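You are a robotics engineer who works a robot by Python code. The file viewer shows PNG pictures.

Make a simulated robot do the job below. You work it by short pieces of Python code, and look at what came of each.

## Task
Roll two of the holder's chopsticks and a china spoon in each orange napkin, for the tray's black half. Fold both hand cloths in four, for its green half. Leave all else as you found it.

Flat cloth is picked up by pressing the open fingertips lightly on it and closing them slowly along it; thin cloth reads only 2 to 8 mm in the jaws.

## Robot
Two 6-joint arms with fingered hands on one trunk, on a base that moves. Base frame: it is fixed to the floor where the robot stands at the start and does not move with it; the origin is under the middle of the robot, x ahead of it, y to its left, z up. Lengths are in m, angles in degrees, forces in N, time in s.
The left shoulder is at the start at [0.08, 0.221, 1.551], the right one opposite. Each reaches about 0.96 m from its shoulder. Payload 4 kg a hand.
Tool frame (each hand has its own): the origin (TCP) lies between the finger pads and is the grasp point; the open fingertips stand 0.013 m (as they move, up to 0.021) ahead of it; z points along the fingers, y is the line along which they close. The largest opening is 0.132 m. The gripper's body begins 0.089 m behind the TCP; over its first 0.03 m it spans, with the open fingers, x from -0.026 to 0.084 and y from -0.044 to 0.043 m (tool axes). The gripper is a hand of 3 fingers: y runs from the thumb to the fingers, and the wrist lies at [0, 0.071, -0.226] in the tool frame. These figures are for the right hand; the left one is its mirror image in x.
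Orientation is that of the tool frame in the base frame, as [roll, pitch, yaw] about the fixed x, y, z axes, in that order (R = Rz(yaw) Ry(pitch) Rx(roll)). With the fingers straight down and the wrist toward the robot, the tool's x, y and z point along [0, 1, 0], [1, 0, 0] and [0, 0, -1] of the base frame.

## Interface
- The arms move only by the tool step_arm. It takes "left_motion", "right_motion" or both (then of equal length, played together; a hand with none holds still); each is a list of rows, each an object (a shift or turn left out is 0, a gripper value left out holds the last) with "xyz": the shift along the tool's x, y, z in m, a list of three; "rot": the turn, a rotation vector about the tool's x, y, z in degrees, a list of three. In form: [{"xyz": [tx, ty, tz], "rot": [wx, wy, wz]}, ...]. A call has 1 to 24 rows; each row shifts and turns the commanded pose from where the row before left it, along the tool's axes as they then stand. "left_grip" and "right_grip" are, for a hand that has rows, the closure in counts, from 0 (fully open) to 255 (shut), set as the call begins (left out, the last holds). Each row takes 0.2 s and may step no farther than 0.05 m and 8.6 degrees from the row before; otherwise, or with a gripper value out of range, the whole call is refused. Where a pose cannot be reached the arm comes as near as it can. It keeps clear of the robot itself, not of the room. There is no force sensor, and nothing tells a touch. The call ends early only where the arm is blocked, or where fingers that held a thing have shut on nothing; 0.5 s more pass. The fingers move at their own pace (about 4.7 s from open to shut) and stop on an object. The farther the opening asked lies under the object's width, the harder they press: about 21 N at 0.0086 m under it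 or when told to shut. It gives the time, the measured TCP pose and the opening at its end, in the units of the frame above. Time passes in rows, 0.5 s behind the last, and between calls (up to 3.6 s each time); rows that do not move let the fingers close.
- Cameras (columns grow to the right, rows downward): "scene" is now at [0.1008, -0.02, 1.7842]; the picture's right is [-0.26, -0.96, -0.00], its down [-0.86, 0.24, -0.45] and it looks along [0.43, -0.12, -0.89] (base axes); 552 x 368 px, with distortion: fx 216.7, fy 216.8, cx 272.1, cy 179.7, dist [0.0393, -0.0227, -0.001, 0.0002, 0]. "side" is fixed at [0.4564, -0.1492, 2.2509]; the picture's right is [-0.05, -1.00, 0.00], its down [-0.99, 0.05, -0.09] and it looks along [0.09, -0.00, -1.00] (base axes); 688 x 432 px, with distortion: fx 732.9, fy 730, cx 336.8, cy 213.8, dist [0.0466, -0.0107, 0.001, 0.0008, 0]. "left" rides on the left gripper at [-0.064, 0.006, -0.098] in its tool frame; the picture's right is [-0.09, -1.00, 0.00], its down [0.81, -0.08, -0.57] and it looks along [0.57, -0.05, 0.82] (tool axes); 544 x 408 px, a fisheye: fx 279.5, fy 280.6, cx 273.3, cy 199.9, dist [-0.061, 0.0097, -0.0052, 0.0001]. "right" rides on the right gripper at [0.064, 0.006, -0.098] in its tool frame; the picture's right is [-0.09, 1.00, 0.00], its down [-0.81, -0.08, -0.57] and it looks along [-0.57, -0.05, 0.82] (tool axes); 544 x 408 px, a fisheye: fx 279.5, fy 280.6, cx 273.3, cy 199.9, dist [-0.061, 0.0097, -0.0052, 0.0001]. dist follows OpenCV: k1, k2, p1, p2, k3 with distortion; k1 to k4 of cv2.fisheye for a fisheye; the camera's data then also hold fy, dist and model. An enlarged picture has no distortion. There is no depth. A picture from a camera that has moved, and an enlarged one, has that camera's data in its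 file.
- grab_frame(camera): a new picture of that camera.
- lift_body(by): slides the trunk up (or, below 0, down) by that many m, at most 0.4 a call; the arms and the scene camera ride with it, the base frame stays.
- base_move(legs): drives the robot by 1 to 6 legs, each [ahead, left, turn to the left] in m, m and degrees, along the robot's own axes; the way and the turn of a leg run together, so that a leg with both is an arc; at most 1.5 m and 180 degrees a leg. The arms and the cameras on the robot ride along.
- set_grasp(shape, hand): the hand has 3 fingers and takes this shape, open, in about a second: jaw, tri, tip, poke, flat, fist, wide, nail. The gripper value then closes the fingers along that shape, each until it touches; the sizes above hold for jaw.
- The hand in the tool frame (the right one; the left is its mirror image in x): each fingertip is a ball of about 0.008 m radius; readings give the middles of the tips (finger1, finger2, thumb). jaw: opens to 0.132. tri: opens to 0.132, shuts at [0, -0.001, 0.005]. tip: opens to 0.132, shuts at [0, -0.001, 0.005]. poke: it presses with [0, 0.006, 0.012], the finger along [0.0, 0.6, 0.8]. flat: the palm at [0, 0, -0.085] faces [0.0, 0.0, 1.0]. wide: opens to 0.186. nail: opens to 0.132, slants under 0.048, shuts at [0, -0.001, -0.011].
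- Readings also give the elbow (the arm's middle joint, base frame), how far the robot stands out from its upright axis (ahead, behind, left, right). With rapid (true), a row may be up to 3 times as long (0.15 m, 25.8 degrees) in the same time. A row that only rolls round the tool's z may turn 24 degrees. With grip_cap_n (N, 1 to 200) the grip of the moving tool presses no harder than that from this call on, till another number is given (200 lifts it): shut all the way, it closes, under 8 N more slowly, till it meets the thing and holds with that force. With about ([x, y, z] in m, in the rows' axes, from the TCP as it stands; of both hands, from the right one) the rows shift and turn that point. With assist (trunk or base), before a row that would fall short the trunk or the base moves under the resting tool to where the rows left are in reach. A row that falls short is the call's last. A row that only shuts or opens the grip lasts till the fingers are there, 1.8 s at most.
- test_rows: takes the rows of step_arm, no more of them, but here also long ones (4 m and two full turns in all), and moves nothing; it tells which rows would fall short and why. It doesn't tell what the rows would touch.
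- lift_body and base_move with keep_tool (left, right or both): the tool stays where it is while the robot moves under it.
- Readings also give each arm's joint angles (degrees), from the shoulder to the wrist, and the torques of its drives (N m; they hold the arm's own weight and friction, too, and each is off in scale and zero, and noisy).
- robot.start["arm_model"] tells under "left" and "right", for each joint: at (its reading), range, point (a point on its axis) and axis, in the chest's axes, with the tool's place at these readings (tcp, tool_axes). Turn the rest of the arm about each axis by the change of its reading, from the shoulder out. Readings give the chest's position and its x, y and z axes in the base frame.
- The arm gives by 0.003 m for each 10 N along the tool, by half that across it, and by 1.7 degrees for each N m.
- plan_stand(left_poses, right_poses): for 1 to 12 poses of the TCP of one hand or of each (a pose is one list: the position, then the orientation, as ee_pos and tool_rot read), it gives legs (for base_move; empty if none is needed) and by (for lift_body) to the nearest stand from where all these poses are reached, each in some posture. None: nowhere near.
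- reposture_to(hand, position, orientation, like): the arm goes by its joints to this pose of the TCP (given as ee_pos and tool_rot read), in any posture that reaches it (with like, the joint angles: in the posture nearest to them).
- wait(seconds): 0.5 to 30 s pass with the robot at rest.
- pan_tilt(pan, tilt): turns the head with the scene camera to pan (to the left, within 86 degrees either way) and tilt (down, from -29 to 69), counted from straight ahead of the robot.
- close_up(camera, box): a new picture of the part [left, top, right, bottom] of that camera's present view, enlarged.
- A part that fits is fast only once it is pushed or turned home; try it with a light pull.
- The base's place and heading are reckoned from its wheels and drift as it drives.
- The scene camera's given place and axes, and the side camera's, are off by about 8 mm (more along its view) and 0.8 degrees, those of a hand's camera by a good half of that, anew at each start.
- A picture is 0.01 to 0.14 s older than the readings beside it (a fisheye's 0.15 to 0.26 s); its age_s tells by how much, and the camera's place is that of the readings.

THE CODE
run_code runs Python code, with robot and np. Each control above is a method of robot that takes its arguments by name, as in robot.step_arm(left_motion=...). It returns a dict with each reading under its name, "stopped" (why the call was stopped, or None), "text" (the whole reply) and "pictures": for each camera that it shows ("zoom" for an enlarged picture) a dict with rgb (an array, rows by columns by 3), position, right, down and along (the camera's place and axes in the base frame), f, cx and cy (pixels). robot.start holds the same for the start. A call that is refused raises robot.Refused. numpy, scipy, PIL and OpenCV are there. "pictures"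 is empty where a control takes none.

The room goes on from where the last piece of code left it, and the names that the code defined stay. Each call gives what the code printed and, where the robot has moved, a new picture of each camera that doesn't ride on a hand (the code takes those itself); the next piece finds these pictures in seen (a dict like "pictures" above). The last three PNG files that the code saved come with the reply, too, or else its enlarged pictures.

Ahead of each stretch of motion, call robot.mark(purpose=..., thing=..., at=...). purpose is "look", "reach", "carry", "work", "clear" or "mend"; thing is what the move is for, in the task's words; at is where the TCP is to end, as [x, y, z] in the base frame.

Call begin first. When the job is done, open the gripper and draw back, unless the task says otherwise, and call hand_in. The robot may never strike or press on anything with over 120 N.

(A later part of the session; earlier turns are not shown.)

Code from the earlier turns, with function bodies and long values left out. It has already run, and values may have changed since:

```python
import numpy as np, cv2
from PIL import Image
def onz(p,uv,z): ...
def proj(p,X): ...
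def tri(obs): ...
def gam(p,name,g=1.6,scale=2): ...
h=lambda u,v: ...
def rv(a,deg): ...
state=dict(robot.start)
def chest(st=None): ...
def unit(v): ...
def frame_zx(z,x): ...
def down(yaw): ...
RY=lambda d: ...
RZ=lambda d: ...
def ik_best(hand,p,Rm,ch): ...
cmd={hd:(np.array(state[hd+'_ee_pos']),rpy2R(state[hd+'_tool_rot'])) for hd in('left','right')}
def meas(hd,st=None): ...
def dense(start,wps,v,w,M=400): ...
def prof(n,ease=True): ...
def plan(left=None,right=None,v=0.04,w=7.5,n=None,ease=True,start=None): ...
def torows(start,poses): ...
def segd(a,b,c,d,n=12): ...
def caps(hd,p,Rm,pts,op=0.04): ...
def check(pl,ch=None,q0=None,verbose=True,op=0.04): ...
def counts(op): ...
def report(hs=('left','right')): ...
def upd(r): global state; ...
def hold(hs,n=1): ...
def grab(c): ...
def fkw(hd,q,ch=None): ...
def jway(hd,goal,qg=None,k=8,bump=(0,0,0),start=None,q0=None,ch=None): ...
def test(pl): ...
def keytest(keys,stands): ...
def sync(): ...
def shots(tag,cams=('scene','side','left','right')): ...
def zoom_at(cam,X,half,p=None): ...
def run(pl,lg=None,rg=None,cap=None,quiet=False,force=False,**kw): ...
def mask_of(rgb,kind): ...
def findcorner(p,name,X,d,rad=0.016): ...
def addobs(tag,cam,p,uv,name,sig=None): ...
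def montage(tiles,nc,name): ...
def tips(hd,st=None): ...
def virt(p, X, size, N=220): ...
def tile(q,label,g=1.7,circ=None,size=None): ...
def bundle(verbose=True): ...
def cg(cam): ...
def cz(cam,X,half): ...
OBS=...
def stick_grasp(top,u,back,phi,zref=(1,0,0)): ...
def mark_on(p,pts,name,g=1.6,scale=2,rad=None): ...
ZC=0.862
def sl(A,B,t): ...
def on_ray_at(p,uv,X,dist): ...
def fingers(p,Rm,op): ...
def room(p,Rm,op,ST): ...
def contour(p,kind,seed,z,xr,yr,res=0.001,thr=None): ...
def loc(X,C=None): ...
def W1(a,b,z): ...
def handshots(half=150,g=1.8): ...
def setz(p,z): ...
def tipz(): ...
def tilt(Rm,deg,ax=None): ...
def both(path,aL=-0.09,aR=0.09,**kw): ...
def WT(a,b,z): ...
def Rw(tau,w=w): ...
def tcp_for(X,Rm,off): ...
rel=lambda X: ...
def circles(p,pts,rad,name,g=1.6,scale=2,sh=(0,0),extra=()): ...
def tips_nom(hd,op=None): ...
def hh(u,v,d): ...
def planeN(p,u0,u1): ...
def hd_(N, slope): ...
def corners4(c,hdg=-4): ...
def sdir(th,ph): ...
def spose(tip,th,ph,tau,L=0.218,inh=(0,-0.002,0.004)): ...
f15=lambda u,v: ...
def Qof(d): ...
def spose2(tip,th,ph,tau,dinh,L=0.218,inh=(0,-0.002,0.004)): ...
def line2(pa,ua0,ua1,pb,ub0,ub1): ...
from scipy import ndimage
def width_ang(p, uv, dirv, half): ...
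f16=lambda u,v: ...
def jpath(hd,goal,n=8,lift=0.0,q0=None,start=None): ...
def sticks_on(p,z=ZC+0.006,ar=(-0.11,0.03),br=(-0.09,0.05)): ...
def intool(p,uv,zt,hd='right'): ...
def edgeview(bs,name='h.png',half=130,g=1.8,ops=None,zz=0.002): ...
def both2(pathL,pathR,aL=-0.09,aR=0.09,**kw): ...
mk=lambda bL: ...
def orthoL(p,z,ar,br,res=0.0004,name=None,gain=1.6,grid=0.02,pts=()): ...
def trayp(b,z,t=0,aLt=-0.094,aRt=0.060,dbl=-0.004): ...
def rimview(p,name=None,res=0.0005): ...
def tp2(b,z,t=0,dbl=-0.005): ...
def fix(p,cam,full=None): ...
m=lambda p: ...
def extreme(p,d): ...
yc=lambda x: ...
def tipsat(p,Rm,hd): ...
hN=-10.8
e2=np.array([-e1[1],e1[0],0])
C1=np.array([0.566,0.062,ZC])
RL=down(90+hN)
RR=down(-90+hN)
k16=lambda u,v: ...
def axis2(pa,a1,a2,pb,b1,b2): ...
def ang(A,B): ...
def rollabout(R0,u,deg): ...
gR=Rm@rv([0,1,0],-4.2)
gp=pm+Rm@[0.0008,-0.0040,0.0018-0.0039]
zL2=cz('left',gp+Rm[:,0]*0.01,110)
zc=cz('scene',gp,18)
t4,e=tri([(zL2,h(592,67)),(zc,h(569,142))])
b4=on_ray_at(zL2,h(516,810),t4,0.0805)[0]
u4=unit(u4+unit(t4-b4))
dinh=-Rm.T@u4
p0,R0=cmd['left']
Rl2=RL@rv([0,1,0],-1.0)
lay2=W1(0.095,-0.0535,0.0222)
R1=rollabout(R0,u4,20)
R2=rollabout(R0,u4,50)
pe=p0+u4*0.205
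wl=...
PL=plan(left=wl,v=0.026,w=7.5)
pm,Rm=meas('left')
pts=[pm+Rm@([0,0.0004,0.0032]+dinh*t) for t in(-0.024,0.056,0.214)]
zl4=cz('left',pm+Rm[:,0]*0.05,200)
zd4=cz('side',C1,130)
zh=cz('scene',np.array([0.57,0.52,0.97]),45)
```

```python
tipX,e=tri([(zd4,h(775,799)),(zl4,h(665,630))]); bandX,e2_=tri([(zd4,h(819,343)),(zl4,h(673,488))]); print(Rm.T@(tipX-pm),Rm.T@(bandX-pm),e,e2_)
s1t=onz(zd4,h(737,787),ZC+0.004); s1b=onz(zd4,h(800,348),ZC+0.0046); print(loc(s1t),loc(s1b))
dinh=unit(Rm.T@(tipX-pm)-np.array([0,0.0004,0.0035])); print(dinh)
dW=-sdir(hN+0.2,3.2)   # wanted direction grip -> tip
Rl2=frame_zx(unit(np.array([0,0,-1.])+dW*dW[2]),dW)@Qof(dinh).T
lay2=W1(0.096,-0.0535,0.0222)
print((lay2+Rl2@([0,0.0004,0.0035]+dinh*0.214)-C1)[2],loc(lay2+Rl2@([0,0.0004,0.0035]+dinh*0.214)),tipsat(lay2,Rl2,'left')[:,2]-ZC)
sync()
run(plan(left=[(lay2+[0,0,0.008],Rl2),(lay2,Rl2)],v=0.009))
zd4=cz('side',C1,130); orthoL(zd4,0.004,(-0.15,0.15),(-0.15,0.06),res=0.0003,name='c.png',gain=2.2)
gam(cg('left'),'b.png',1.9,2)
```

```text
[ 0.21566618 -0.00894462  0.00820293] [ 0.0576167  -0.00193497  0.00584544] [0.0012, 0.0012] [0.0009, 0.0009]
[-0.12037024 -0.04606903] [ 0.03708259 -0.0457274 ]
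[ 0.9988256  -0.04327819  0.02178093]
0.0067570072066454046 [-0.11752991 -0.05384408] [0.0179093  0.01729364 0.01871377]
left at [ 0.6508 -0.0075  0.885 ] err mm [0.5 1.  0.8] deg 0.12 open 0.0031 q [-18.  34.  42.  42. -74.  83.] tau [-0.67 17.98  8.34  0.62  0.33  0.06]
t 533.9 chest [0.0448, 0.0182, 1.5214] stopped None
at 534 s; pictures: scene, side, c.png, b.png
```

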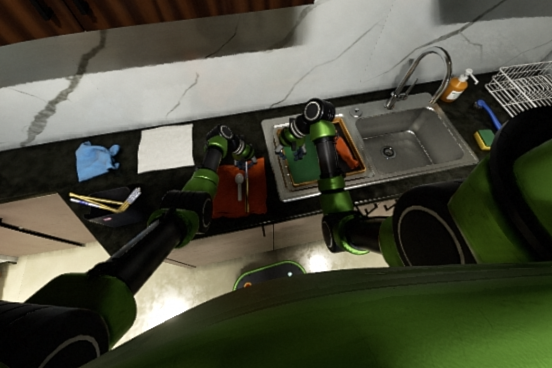

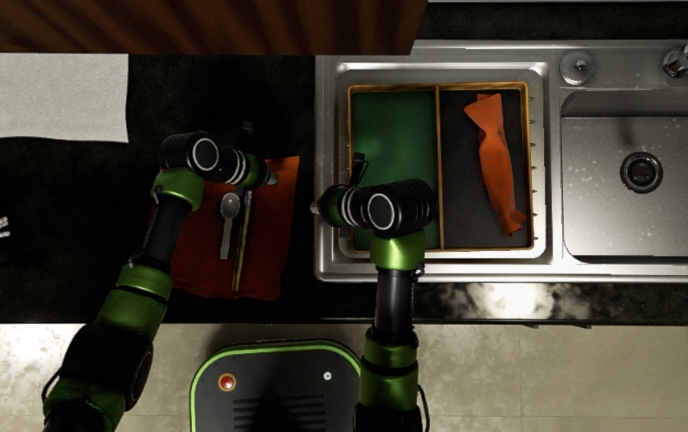

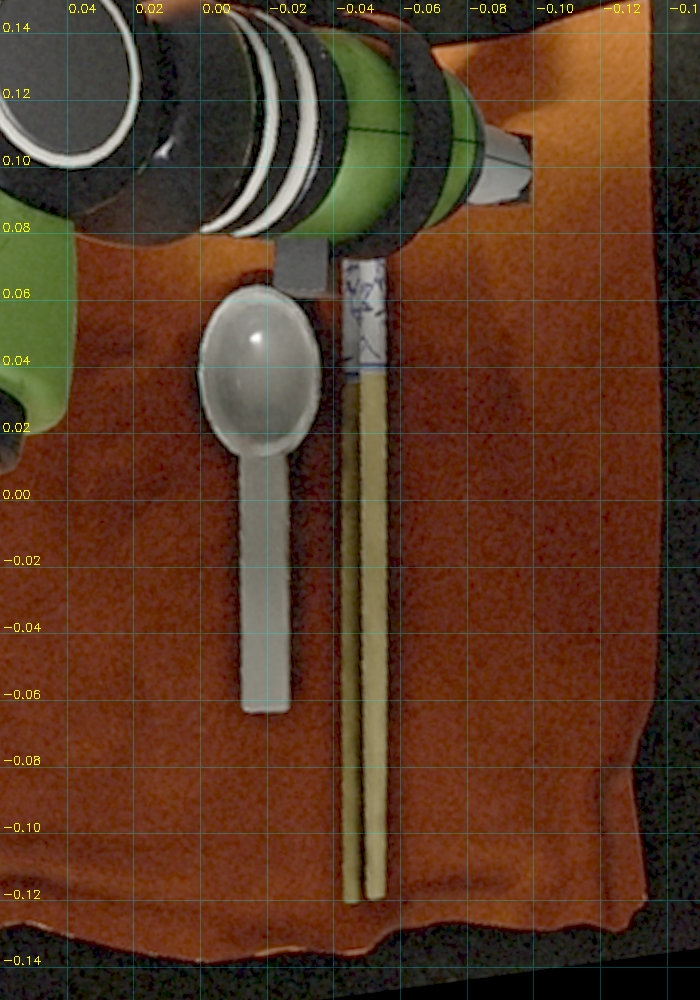

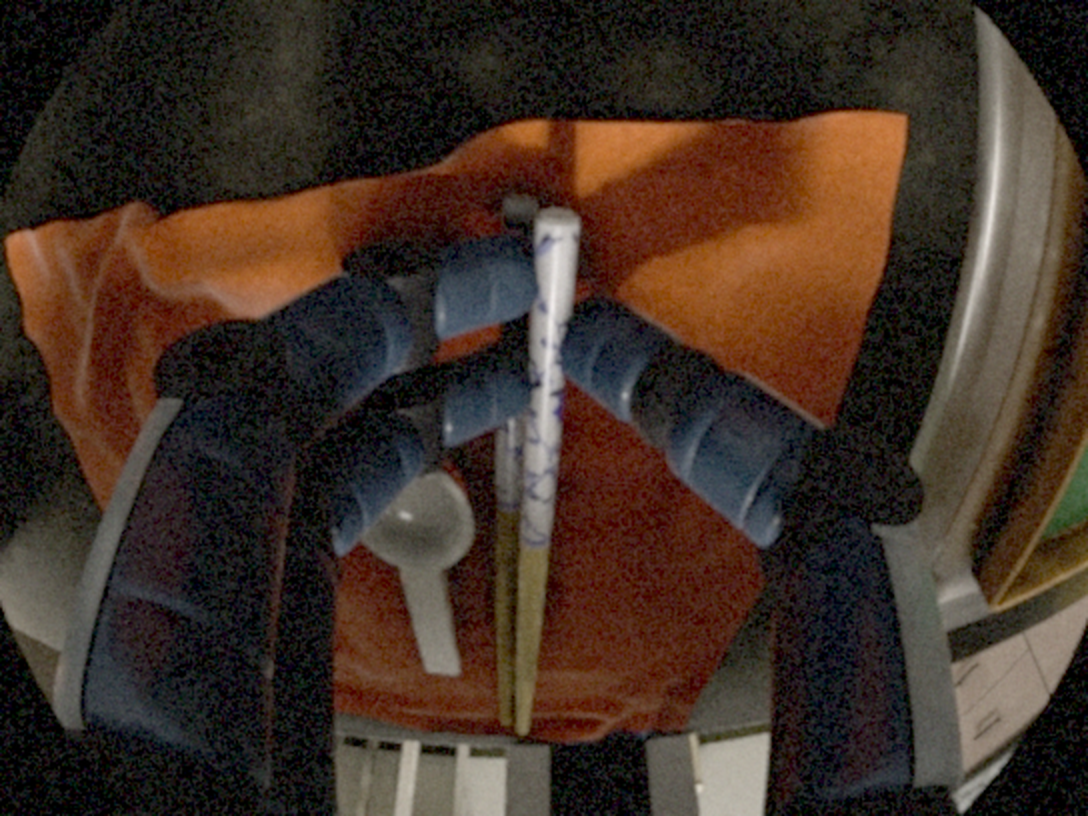

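```python
lay2=lay2-e2*0.0018-[0,0,0.0012]
run({'left':[(lay2,Rl2)]},quiet=True)
run(hold(['left']),lg=counts(0.013),quiet=True)
zd4=cz('side',C1,130); orthoL(zd4,0.004,(-0.15,0.15),(-0.15,0.06),res=0.0003,name='c.png',gain=2.2)
gam(cg('left'),'b.png',1.9,2)
K2=contour(zd4,'N',[0.53,-0.03],ZC+0.001,(0.40,0.715),(-0.12,0.25),thr=8)
l=loc(K2); EDGE={}
for a in(-0.11,-0.10,-0.09,-0.07,-0.045,0,0.045,0.09,0.12):
    s=l[abs(l[:,0]-a)<0.002,1]; EDGE[a]=(s.min().round(4),s.max().round(4)); print(a,EDGE[a])
```

```text
-0.11 (np.float64(-0.1333), np.float64(0.071))
-0.1 (np.float64(-0.1325), np.float64(0.0752))
-0.09 (np.float64(-0.1304), np.float64(0.0787))
-0.07 (np.float64(-0.1331), np.float64(0.0759))
-0.045 (np.float64(-0.1371), np.float64(0.071))
0 (np.float64(-0.1387), np.float64(0.0633))
0.045 (np.float64(-0.1383), np.float64(0.0363))
0.09 (np.float64(-0.1359), np.float64(-0.0788))
0.12 (np.float64(-0.1362), np.float64(-0.0827))
at 536 s; pictures: scene, side, c.png, b.png
```

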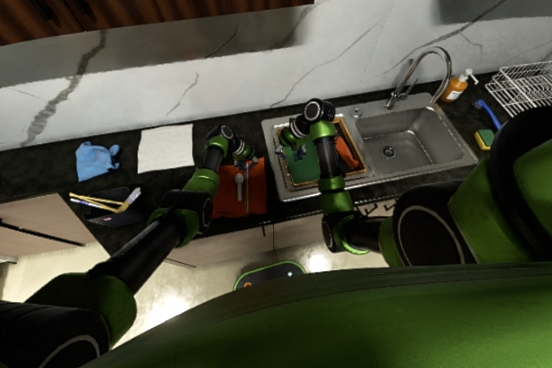

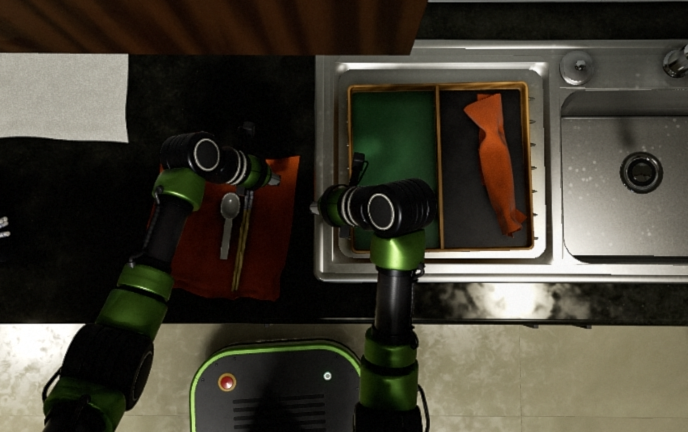

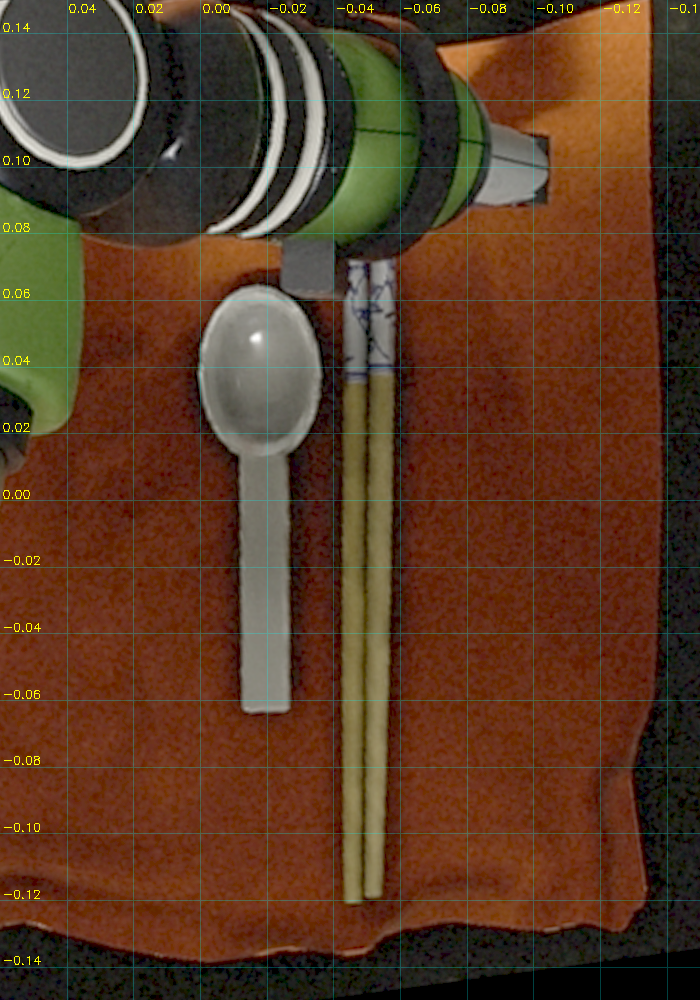

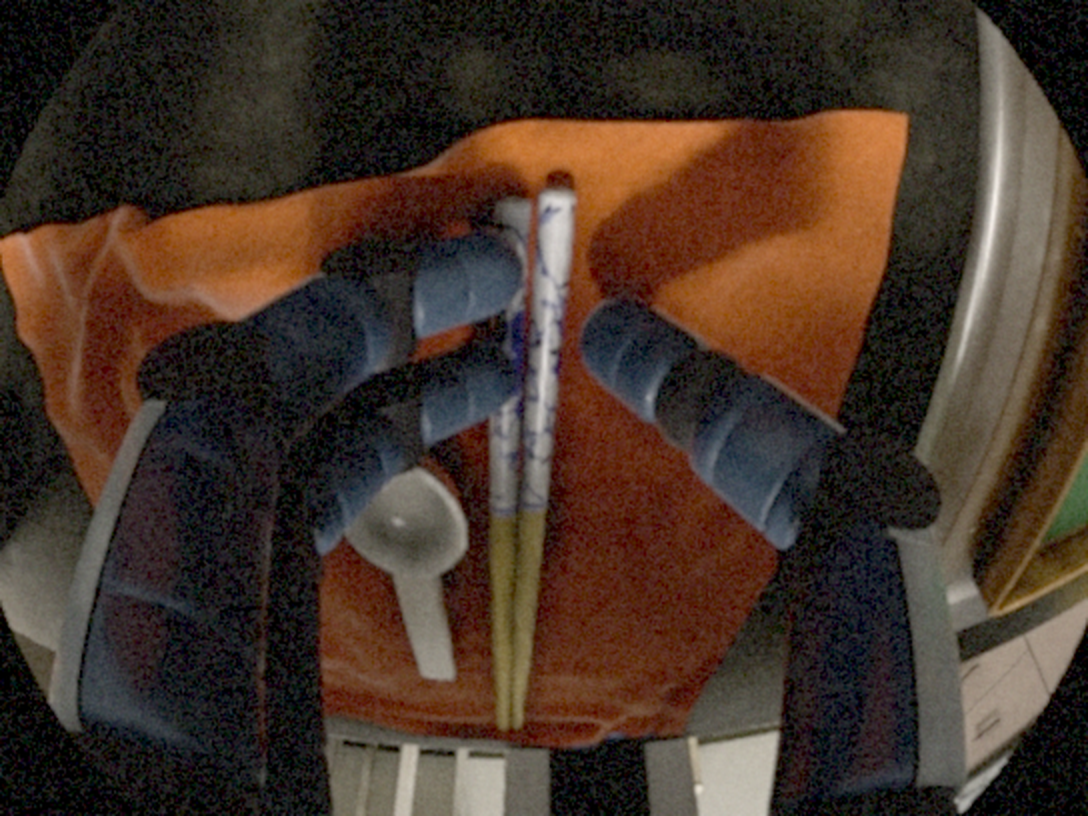

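```python
sync(); aL,aR=-0.09,0.09
pL=W1(aL,EDGE[-0.09][0]+0.027,0.0195); pR=W1(aR,EDGE[0.09][0]+0.0265,0.0195)
cp,cR=chest(); ch2=(cp+[0,0,-0.055],cR)
for k_ in('c4',): OBS.pop(k_,None)
def poses(path): return {'left':[(W1(aL,b,z),tilt(RL,t)) for b,z,t in path],'right':[(W1(aR,b,z),tilt(RR,t)) for b,z,t in path]}
P1=[(-0.105,0.011,0),(-0.090,0.032,-5),(-0.068,0.046,-14),(-0.038,0.048,-23),(-0.010,0.042,-29),(0.008,0.039,-31),(0.022,0.028,-33)]
P2=[(0.105,0.011,0),(0.089,0.043,3),(0.056,0.078,10),(0.008,0.085,18),(-0.032,0.066,25),(-0.053,0.045,29),(-0.072,0.038,31),(-0.085,0.027,32)]
for dz in(-0.055,-0.08):
    print(dz); ch2=(cp+[0,0,dz],cR)
    check(poses(P1),ch=ch2,op=0.0); check(poses(P2),ch=ch2,op=0.0)
```

```text
-0.055
left 7 rows; ik err 0.0000 0.0 qmin [ -29.    0.   84.   38. -105.   83.] qmax [  5.   3.  99.  72. -84. 109.] end [   5.    3.   84.   72. -105.   83.] dq 10.0
   near: {'c2': (0.051, 'wrist', 6)}
right 7 rows; ik err 0.0105 1.4 qmin [-31.  20.   2.   6. -83. 106.] qmax [ -8.  61.  73.  38. -57. 129.] end [-31.  61.   2.   6. -57. 129.] dq 29.0
   near: {}
   arm-arm 0.048 ('cam', 'palm', 5)
left 8 rows; ik err 0.0000 0.0 qmin [ -43.    1.   88.    7. -107.   85.] qmax [  1.  11. 109.  40. -94. 123.] end [-43.  11.  88.   7. -94. 123.] dq 12.0
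   near: {}
right 8 rows; ik err 0.0000 0.0 qmin [-27.  18.  31.  38. -79.  86.] qmax [  2.  44.  74.  73. -55. 115.] end [  2.  18.  66.  73. -79.  86.] dq 19.0
   near: {}
   arm-arm 0.033 ('wrist', 'fore', 7)
-0.08
left 7 rows; ik err 0.0000 0.0 qmin [ -29.    0.   89.   38. -106.   87.] qmax [  5.   3. 103.  73. -87. 111.] end [   5.    3.   89.   73. -106.   87.] dq 10.0
   near: {'c2': (0.051, 'wrist', 6)}
right 7 rows; ik err 0.0000 0.0 qmin [-31.  20.  22.   6. -87. 109.] qmax [ -8.  53.  77.  38. -70. 130.] end [-31.  53.  22.   6. -70. 130.] dq 18.0
   near: {}
   arm-arm 0.048 ('cam', 'palm', 5)
left 8 rows; ik err 0.0000 0.0 qmin [ -43.    2.   92.    7. -110.   88.] qmax [  1.  11. 112.  41. -98. 123.] end [-43.  11.  92.   7. -98. 123.] dq 12.0
   near: {}
right 8 rows; ik err 0.0000 0.0 qmin [-27.  17.  41.  36. -81.  91.] qmax [  2.  41.  78.  72. -60. 119.] end [  2.  17.  71.  72. -81.  91.] dq 15.0
   near: {}
   arm-arm 0.037 ('wrist', 'fore', 7)
at 536 s; pictures: none, as the robot has not moved
```

```python
robot.mark(purpose='reach',thing='right edge of the second napkin',at=pL.round(3).tolist())
p0,R0=cmd['left']
pl=plan(left=[(p0+[0,0,0.03],R0),(pL+[0.07,0.025,0.095],RL),(pL+[0,0,0.103],RL)],v=0.035); check({**pl,'right':[cmd['right']]*len(pl['left'])},op=0.03)
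run({'left':pl['left'][:2]},quiet=True); run({'left':pl['left'][2:]},lg=counts(0.029),quiet=True)
upd(robot.lift_body(by=-0.088)); sync(); report()
pl=plan(left=[(pL,RL)],right=[(pR+[-0.015,-0.025,0.035],RR),(pR+[0,0,0.015],RR),(pR,RR)],n=8); check(pl,op=0.03); test(pl)
```

```text
left 9 rows; ik err 0.0000 0.0 qmin [-29.   4.  44.  38. -93.  85.] qmax [-19.  34. 103.  41. -76. 114.] end [-29.   4. 103.  38. -91. 114.] dq 13.0
   near: {}
right 9 rows; ik err 0.0000 0.0 qmin [   6.    9.  103.   41. -104.  108.] qmax [   6.    9.  103.   41. -104.  108.] end [   6.    9.  103.   41. -104.  108.] dq 0.0
   near: {}
   arm-arm 0.084 ('palm', 'thumb', 3)
left at [ 0.4581 -0.0221  0.8971] err mm [0. 0. 0.] deg 0.00 open 0.0276 q [-29.   3. 104.  38. -92. 114.] tau [-1.28  9.23  9.75  0.64  0.25  0.1 ]
right at [ 0.5598 -0.1767  0.9428] err mm [0. 0. 0.] deg 0.00 open 0.0282 q [   6.    9.  104.   41. -105.  109.] tau [-1.21 18.11 11.1   0.7  -0.33  0.  ]
t 540.1 chest [0.0438, 0.0184, 1.4328] stopped None
left 8 rows; ik err 0.0000 0.0 qmin [-29.   4. 100.  38. -91. 113.] qmax [-29.   4. 103.  38. -90. 114.] end [-29.   4. 100.  38. -90. 113.] dq 0.0
   near: {}
right 8 rows; ik err 0.0000 0.0 qmin [  -8.   10.   79.   38. -103.  109.] qmax [  5.  20. 102.  41. -85. 112.] end [ -8.  20.  79.  38. -85. 110.] dq 4.0
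   near: {}
   arm-arm 0.049 ('cam', 'palm', 7)
every row is in reach
left fingertips at the last pose, as now bent (base frame): [[0.473, -0.003, 0.876], [0.45, 0.002, 0.875], [0.453, -0.045, 0.877]]
right fingertips at the last pose, as now bent (base frame): [[0.642, -0.084, 0.876], [0.618, -0.08, 0.876], [0.638, -0.039, 0.877]]
at 540 s; pictures: scene, side
```

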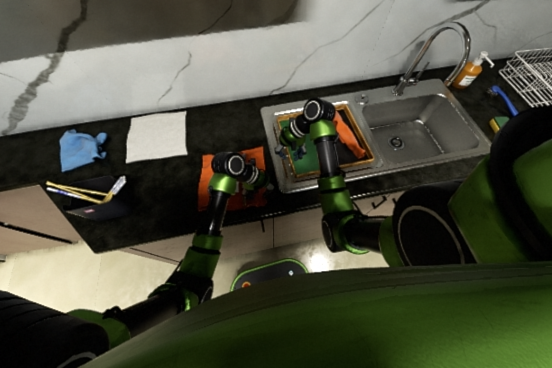

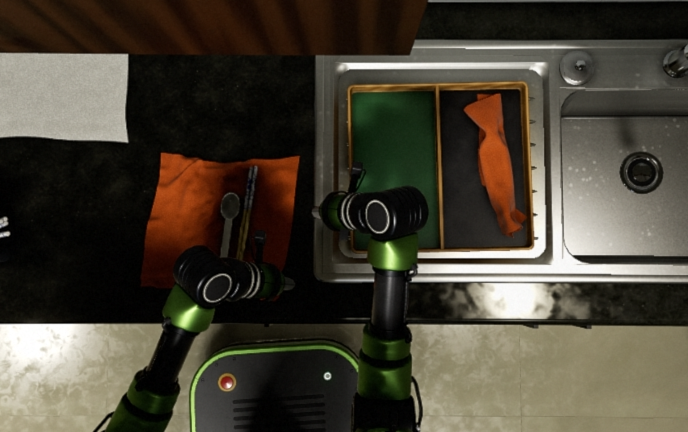

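```python
run(pl)
edgeview(None,ops=0.029)
for hd in('left','right'):
    pm=meas(hd)[0]; p=cg(hd); a0=loc(pm)[0]
    B=np.arange(-0.16,-0.10,0.0003)
    for da in (0.025,0.035):
        a=a0+da
        uv=proj(p,np.array([W1(a,b,0.002) for b in B])); v=ndimage.map_coordinates(p['rgb'][...,0].astype(float)-p['rgb'][...,2],uv[:,::-1].T,order=1)
        print(hd,round(a,3),'edge',B[np.argmax(v>0.5*np.median(v[-30:]))].round(4),'tcp b',loc(pm)[1].round(4))
print(tipz())
```

```text
left at [ 0.4577 -0.0219  0.8814] err mm [-0.5  0.8 -0.1] deg 0.41 open 0.0276 q [-29.   3. 101.  38. -90. 113.] tau [-0.74  9.32  9.4   0.56  0.32  0.11]
right at [ 0.633  -0.0618  0.8808] err mm [-0.9  0.5 -0.7] deg 0.10 open 0.0282 q [ -8.  19.  80.  38. -85. 110.] tau [-1.240e+00  2.278e+01  1.090e+01  6.900e-01 -1.200e-01 -1.000e-02]
t 542.1 chest [0.0437, 0.0188, 1.4332] stopped None
left -0.066 edge -0.1318 tcp b -0.1027
left -0.056 edge -0.1327 tcp b -0.1027
right 0.114 edge -0.1237 tcp b -0.1091
right 0.124 edge -0.1315 tcp b -0.1091
[[0.8688, 0.8682, 0.8695], [0.867, 0.8682, 0.8687]]
at 542 s; pictures: scene, side, h.png
```

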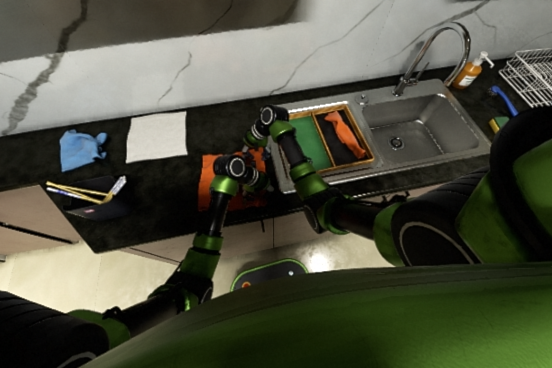

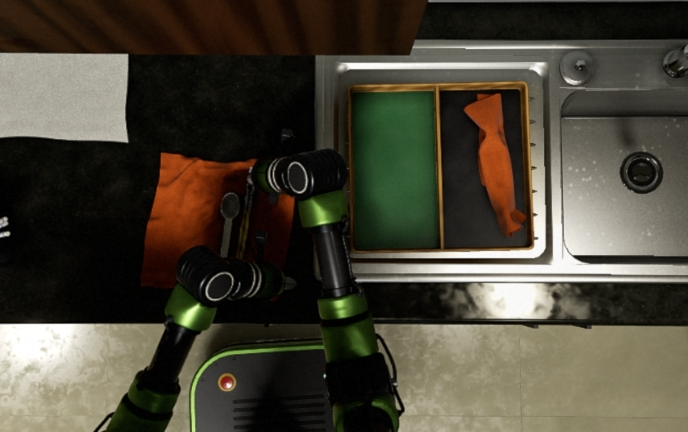

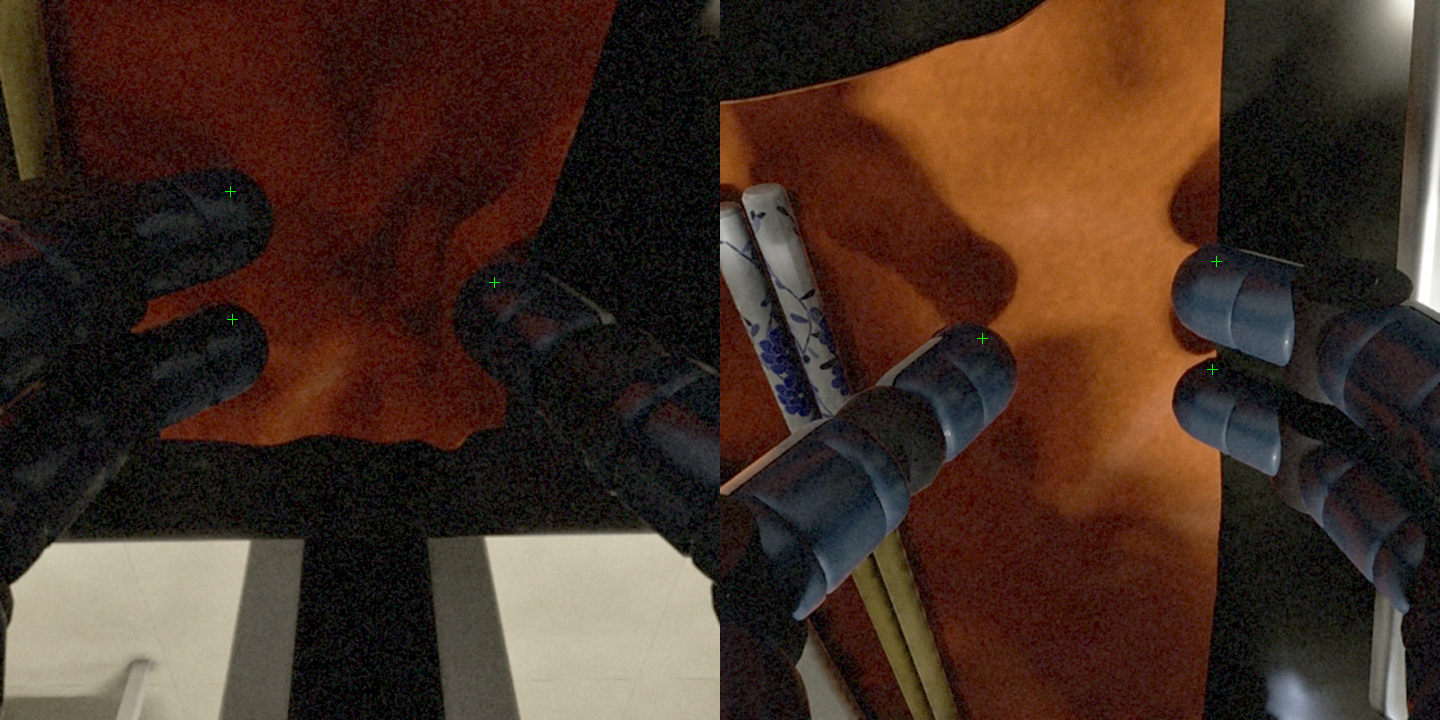

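```python
sync()
pL=cmd['left'][0]-e2*0.001; pR=cmd['right'][0]+e2*0.003
run(plan(left=[(setz(pL,0.879),RL),(setz(pL,0.8728),RL)],right=[(setz(pR,0.879),RR),(setz(pR,0.8728),RR)],n=4,ease=False)); print(tipz())
robot.mark(purpose='work',thing='pinch the second napkin\'s right edge',at=(pR+e2*0.011).round(3).tolist())
pl=plan(left=[(setz(pL+e2*0.011,0.8731),RL)],right=[(setz(pR+e2*0.011,0.8731),RR)],n=4,ease=False)
for hd in pl: pl[hd]+=[pl[hd][-1]]*2
run(pl,lg=255,rg=255,cap=14)
print(state['left_fingertips'],state['right_fingertips']); handshots(150,2.0)
print(loc(cmd['left'][0]),loc(cmd['right'][0]))
```

```text
left at [ 0.4574 -0.0232  0.8753] err mm [-0.1 -0.3  2.5] deg 0.46 open 0.0282 q [-29.   3. 100.  38. -88. 112.] tau [-1.18  6.94  6.92  0.37  0.42  0.02]
right at [ 0.6343 -0.0585  0.8748] err mm [0.7 0.4 2. ] deg 0.10 open 0.0282 q [ -8.  19.  79.  38. -84. 110.] tau [-1.65 21.31  8.78  0.42 -0.06 -0.03]
t 543.2 chest [0.043, 0.019, 1.4334] stopped None
[[0.8626, 0.8622, 0.8637], [0.861, 0.8622, 0.8627]]
left at [ 0.4593 -0.0134  0.8764] err mm [-0.3 -1.3  3.3] deg 0.79 open 0.0 q [-27.   2. 101.  38. -89. 111.] tau [-0.58  6.04  6.49  0.15 -0.01  0.14]
right at [ 0.6365 -0.0471  0.8762] err mm [0.9 0.9 3.1] deg 0.22 open 0.0 q [-10.  20.  78.  37. -83. 111.] tau [-0.99 19.55  7.48  0.08 -0.15 -0.07]
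t 544.9 chest [0.042, 0.019, 1.4334] stopped None
[[-0.0122, 0.0066, 0.007], [0.0121, 0.0067, 0.0054], [-0.0004, -0.0042, 0.0062]] [[0.0122, 0.0047, 0.0058], [-0.0125, 0.0046, 0.0052], [-0.0004, -0.0067, 0.0052]]
[-0.09066042 -0.0927073 ] [ 0.08901105 -0.09505261]
at 545 s; pictures: scene, side, h.png
```

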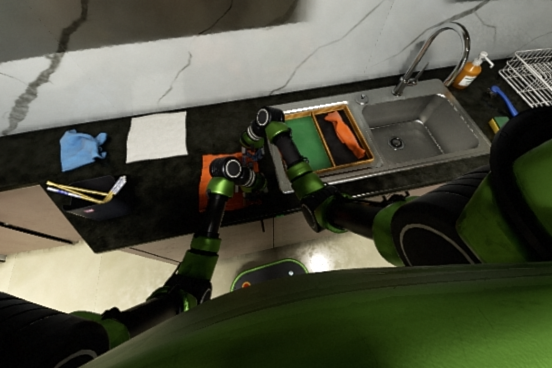

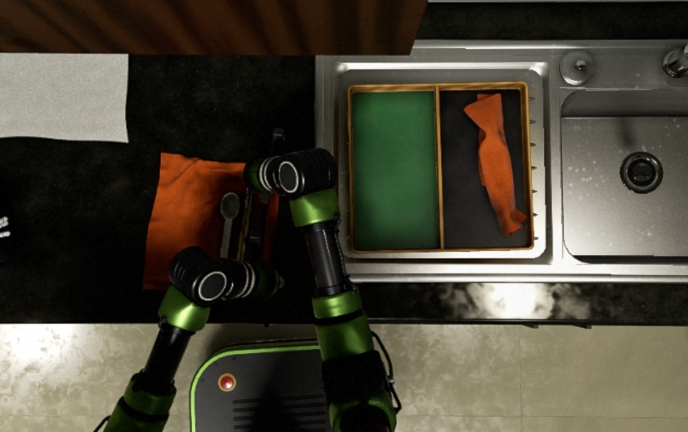

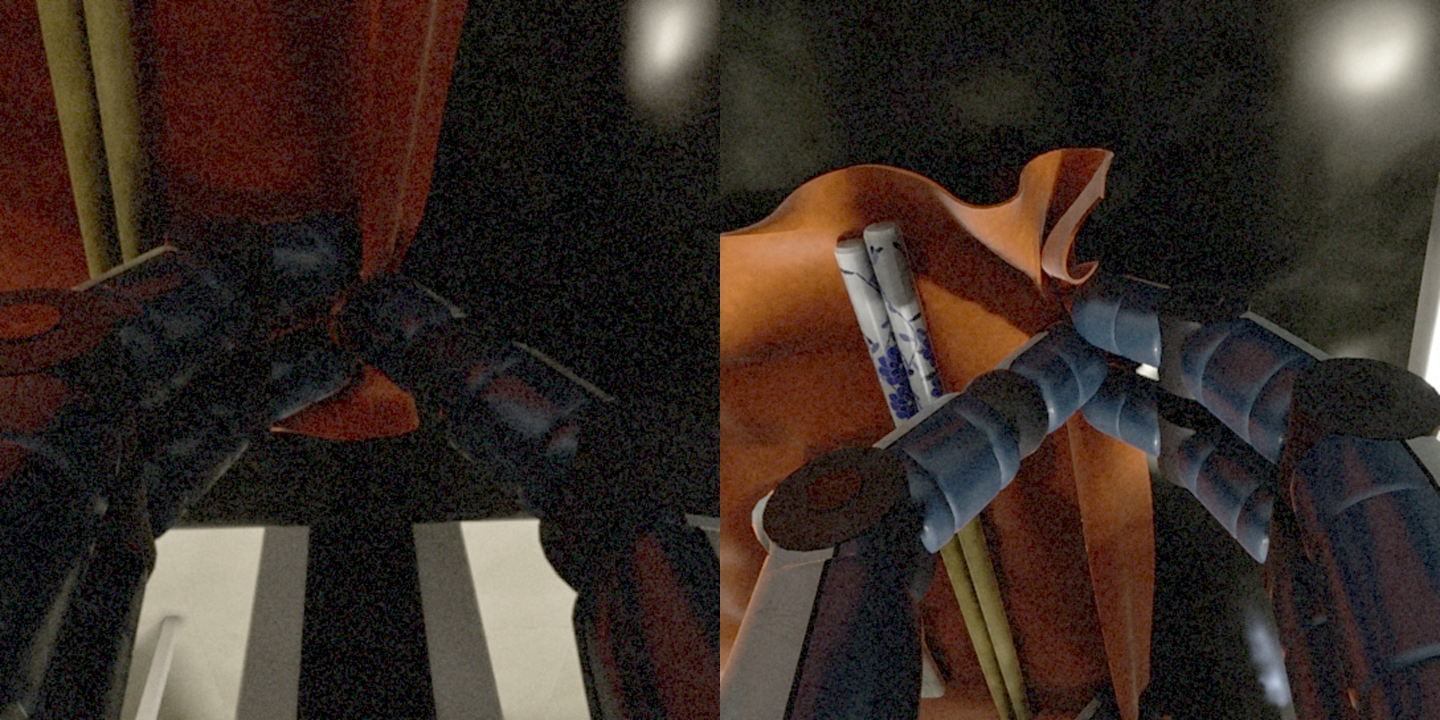

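```python
robot.mark(purpose='work',thing='roll the second napkin over its chopsticks and spoon',at=W1(0.09,0.015,0.03).round(3).tolist())
pl=both([(-0.086,0.031,-5),(-0.066,0.044,-14),(-0.038,0.047,-23),(-0.014,0.042,-29)],v=0.011,w=4); check(pl,op=0.0)
run(pl); handshots(190,2.0)
mark_on(cz('side',C1,130),[],'b.png',g=1.9); gam(cz('scene',C1,55),'c.png',1.9)
```

```text
left 11 rows; ik err 0.0000 0.0 qmin [ -27.    1.   96.   39. -102.   94.] qmax [ -1.   3. 103.  70. -90. 111.] end [  -1.    1.   96.   70. -102.   94.] dq 4.0
   near: {}
right 11 rows; ik err 0.0000 0.0 qmin [-27.  21.  51.   9. -88. 111.] qmax [-10.  39.  77.  36. -83. 128.] end [-27.  39.  51.   9. -84. 128.] dq 5.0
   near: {}
   arm-arm 0.048 ('cam', 'palm', 0)
left at [0.4743 0.0644 0.9028] err mm [-0.7 -0.7 -1.2] deg 0.22 open 0.0 q [  -1.    0.   97.   70. -102.   94.] tau [-0.95  7.3   9.16  0.97  0.19  0.  ]
right at [0.6527 0.0324 0.9042] err mm [0.9 1.  0.2] deg 0.14 open 0.0 q [-27.  38.  54.   9. -85. 128.] tau [-1.49 29.92 10.57 -0.06 -0.37  0.  ]
t 548.9 chest [0.0441, 0.0201, 1.4332] stopped None
at 551 s; pictures: scene, side, h.png, b.png, c.png
```

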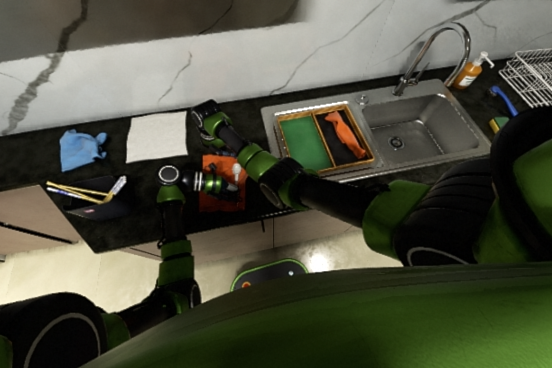

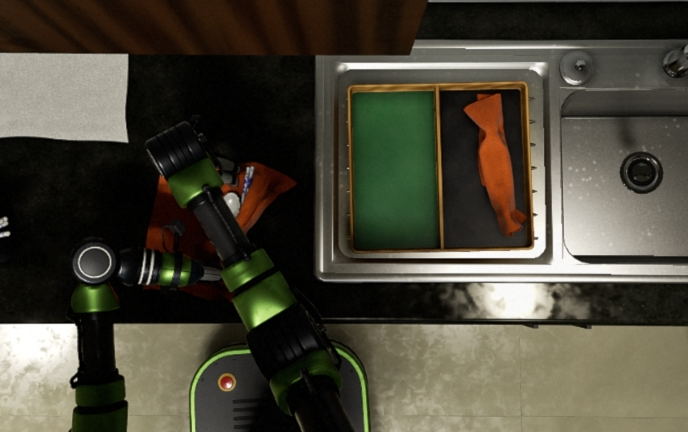

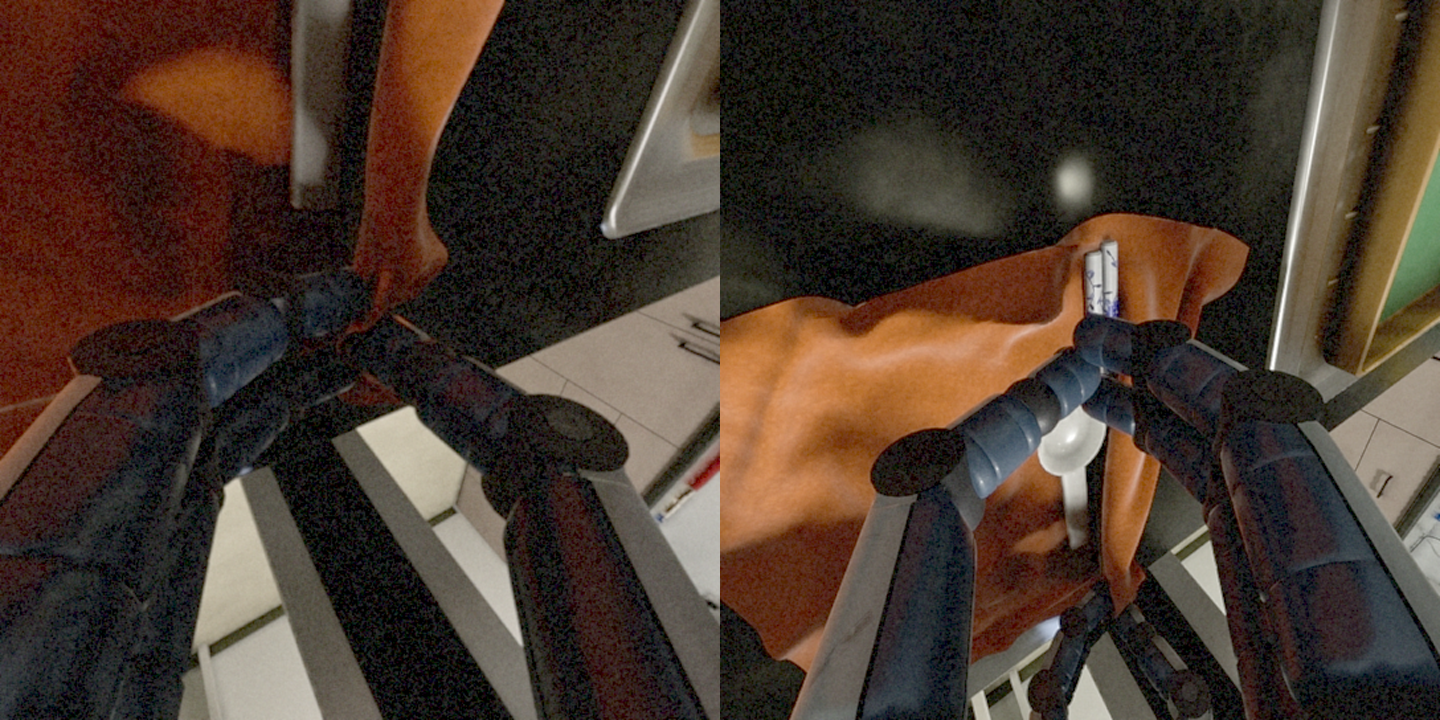

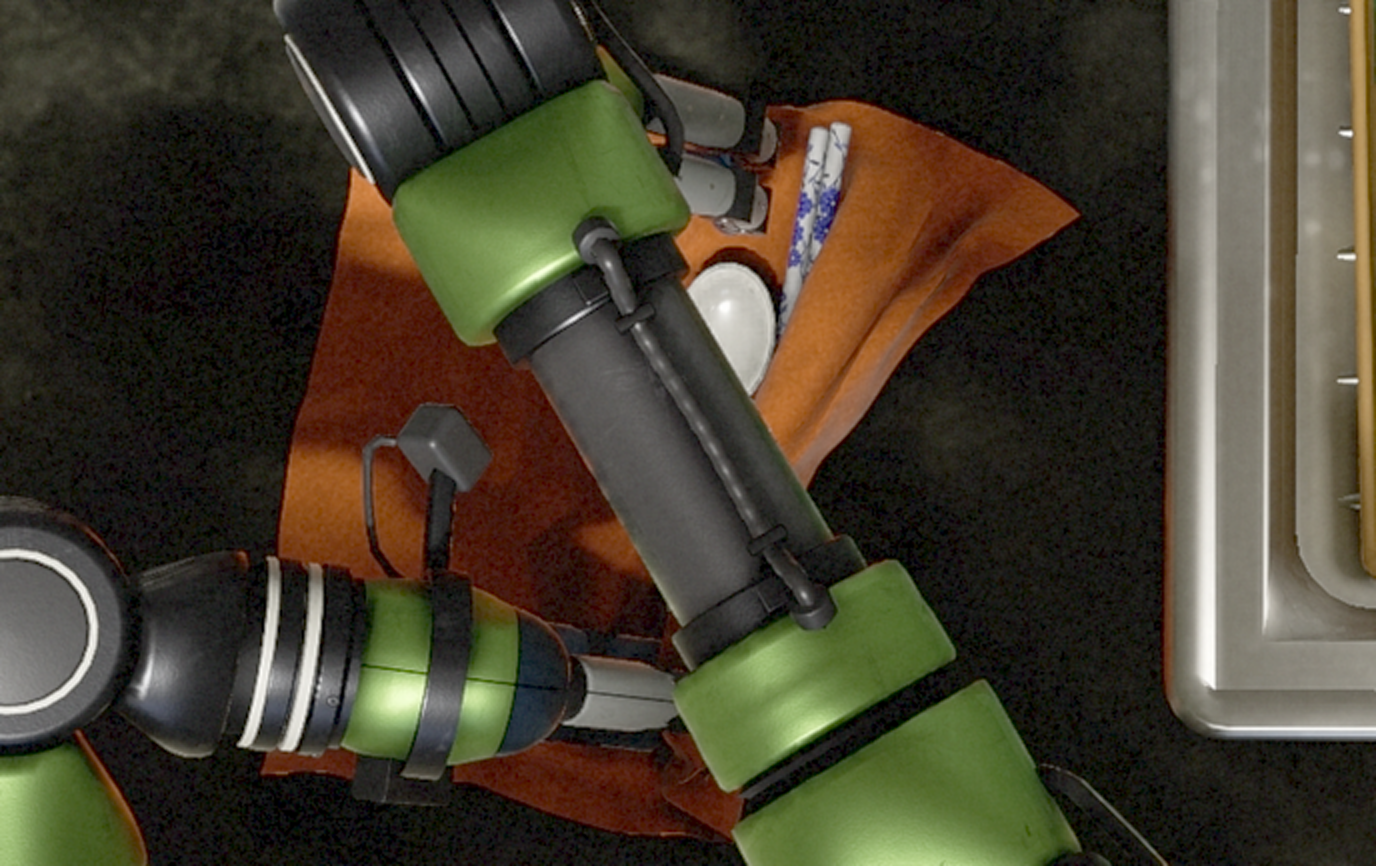

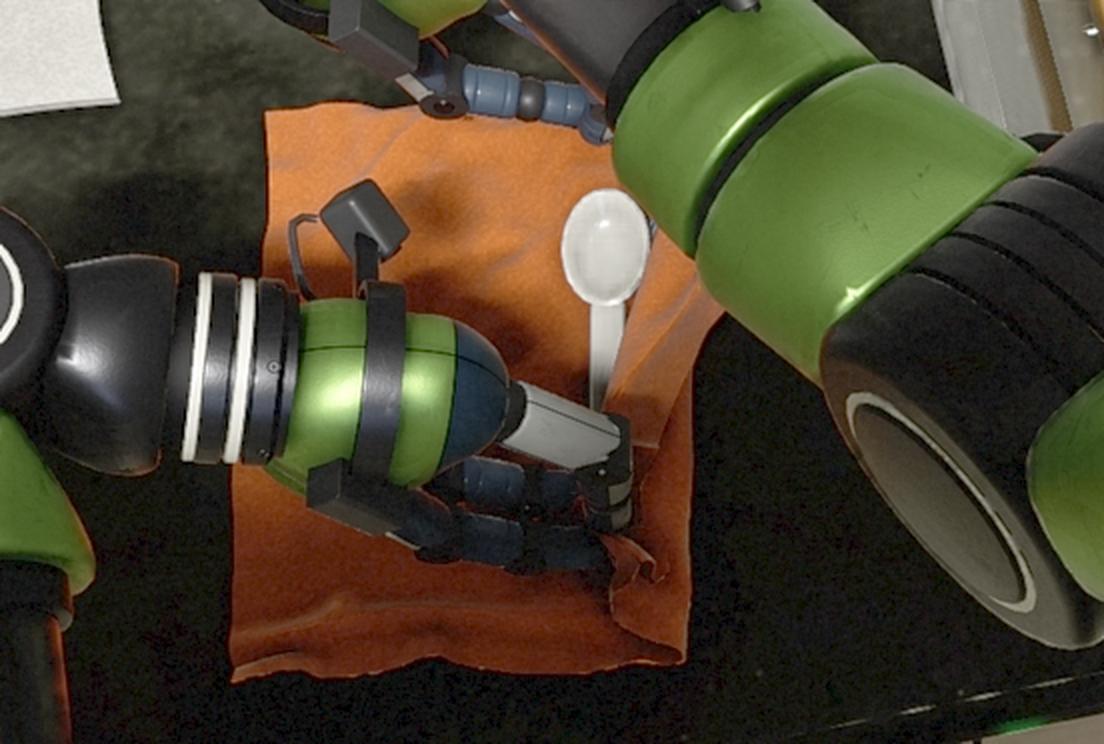

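```python
zd4=cz('side',W1(0.06,-0.08,0),70); A_=orthoL(zd4,0.004,(-0.04,0.16),(-0.16,0.0),res=0.00025,gain=1.7)
B_=orthoL(cg('right'),0.004,(-0.04,0.16),(-0.16,0.0),res=0.00025,gain=1.7)
Image.fromarray(np.hstack([A_,B_])).save('a.png')
gam(cz('left',W1(0.04,-0.08,0.01),90),'b.png',1.8,1.6)
```

```text
at 554 s; pictures: a.png, b.png
```

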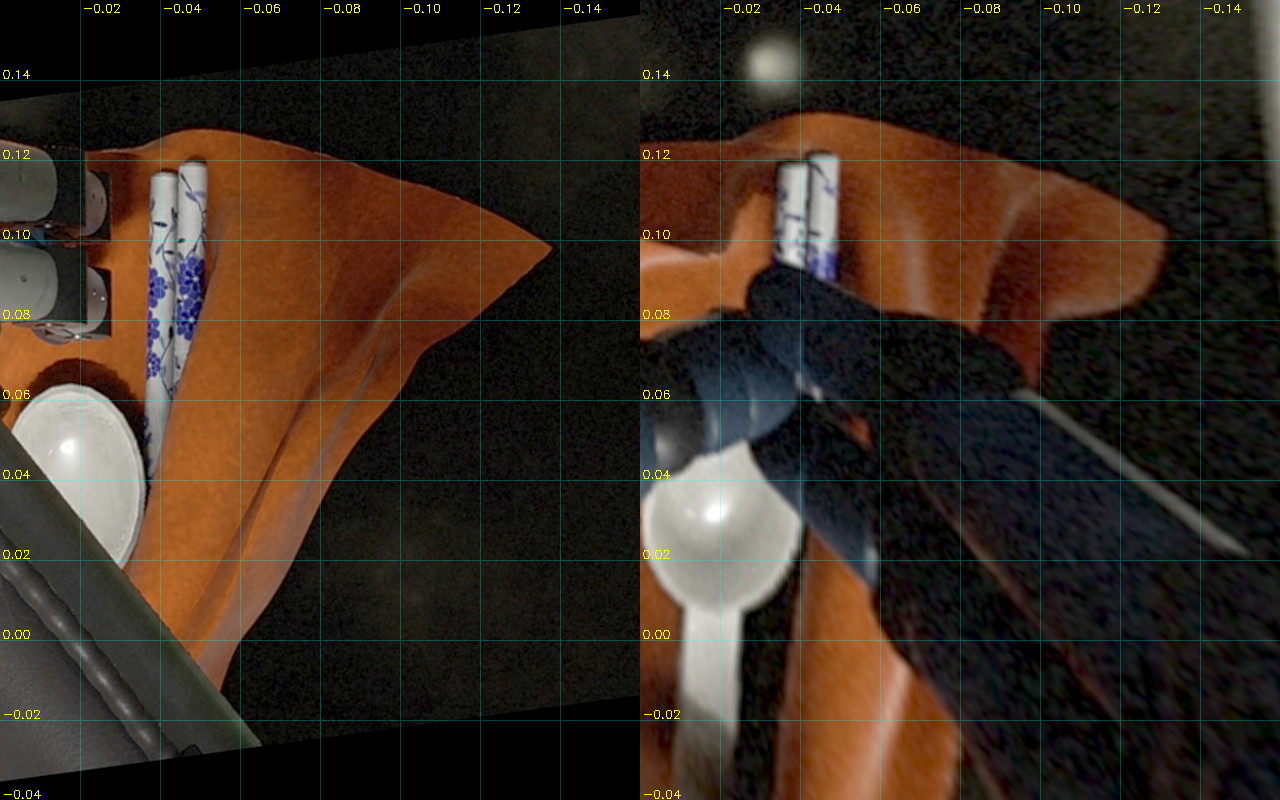

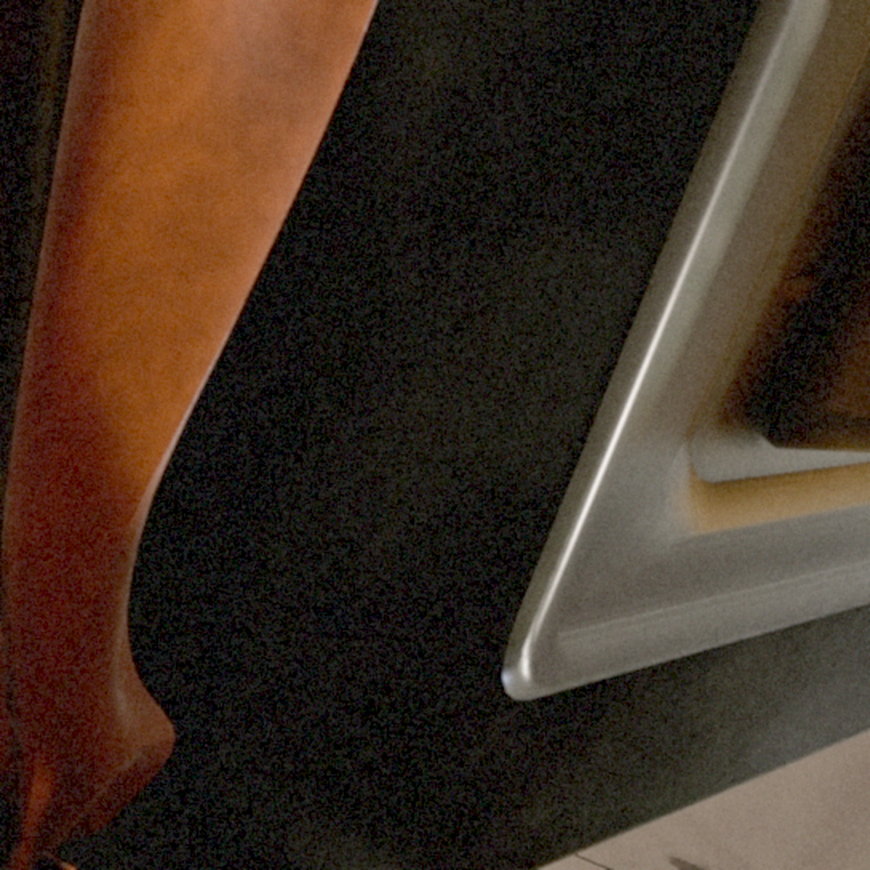

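```python
RRp=down(-90+hN-28)@rv([1,0,0],-1.0); pR=W1(0.079,-0.099,0.030)
robot.mark(purpose='mend',thing='second napkin\'s edge, pinched anew by the right hand',at=setz(pR,0.874).round(3).tolist())
p0,R0=cmd['right']
pl=plan(right=[(W1(0.088,-0.055,0.052),sl(R0,RRp,0.5)),(pR+[0,0,0.012],sl(R0,RRp,0.95)),(pR,RRp)],v=0.02,w=6); check({**pl,'left':[cmd['left']]*len(pl['right'])},op=0.034)
run(pl,rg=counts(0.034))
T=tips_nom('right'); print(loc(T))
pr=cg('right'); z_=cz('right',pR,150); mark_on(z_,[setz(t,0.864) for t in T],'a.png',g=1.6,scale=1.7)
gam(cz('scene',W1(0.06,-0.08,0.01),25),'b.png',1.7,2)
```

```text
right 9 rows; ik err 0.0000 0.0 qmin [-26.  15.  56.  10. -85. 129.] qmax [-12.  37.  89.  25. -72. 140.] end [-12.  15.  88.  25. -72. 140.] dq 7.0
   near: {}
left 9 rows; ik err 0.0000 0.0 qmin [  -1.    1.   97.   70. -102.   94.] qmax [  -1.    1.   97.   70. -102.   94.] end [  -1.    1.   97.   70. -102.   94.] dq 0.0
   near: {}
   arm-arm 0.05 ('cam', 'palm', 0)
right at [ 0.6257 -0.0498  0.8925] err mm [0.7 0.2 0.5] deg 0.10 open 0.0332 q [-12.  14.  89.  25. -72. 140.] tau [-1.890e+00  2.072e+01  1.099e+01  3.000e-01  1.700e-01 -2.000e-02]
t 557.1 chest [0.0436, 0.0194, 1.4332] stopped None
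[[ 0.07841289 -0.12650447]
 [ 0.05720251 -0.11527415]
 [ 0.09130236 -0.07651561]]
at 557 s; pictures: scene, side, a.png, b.png
```

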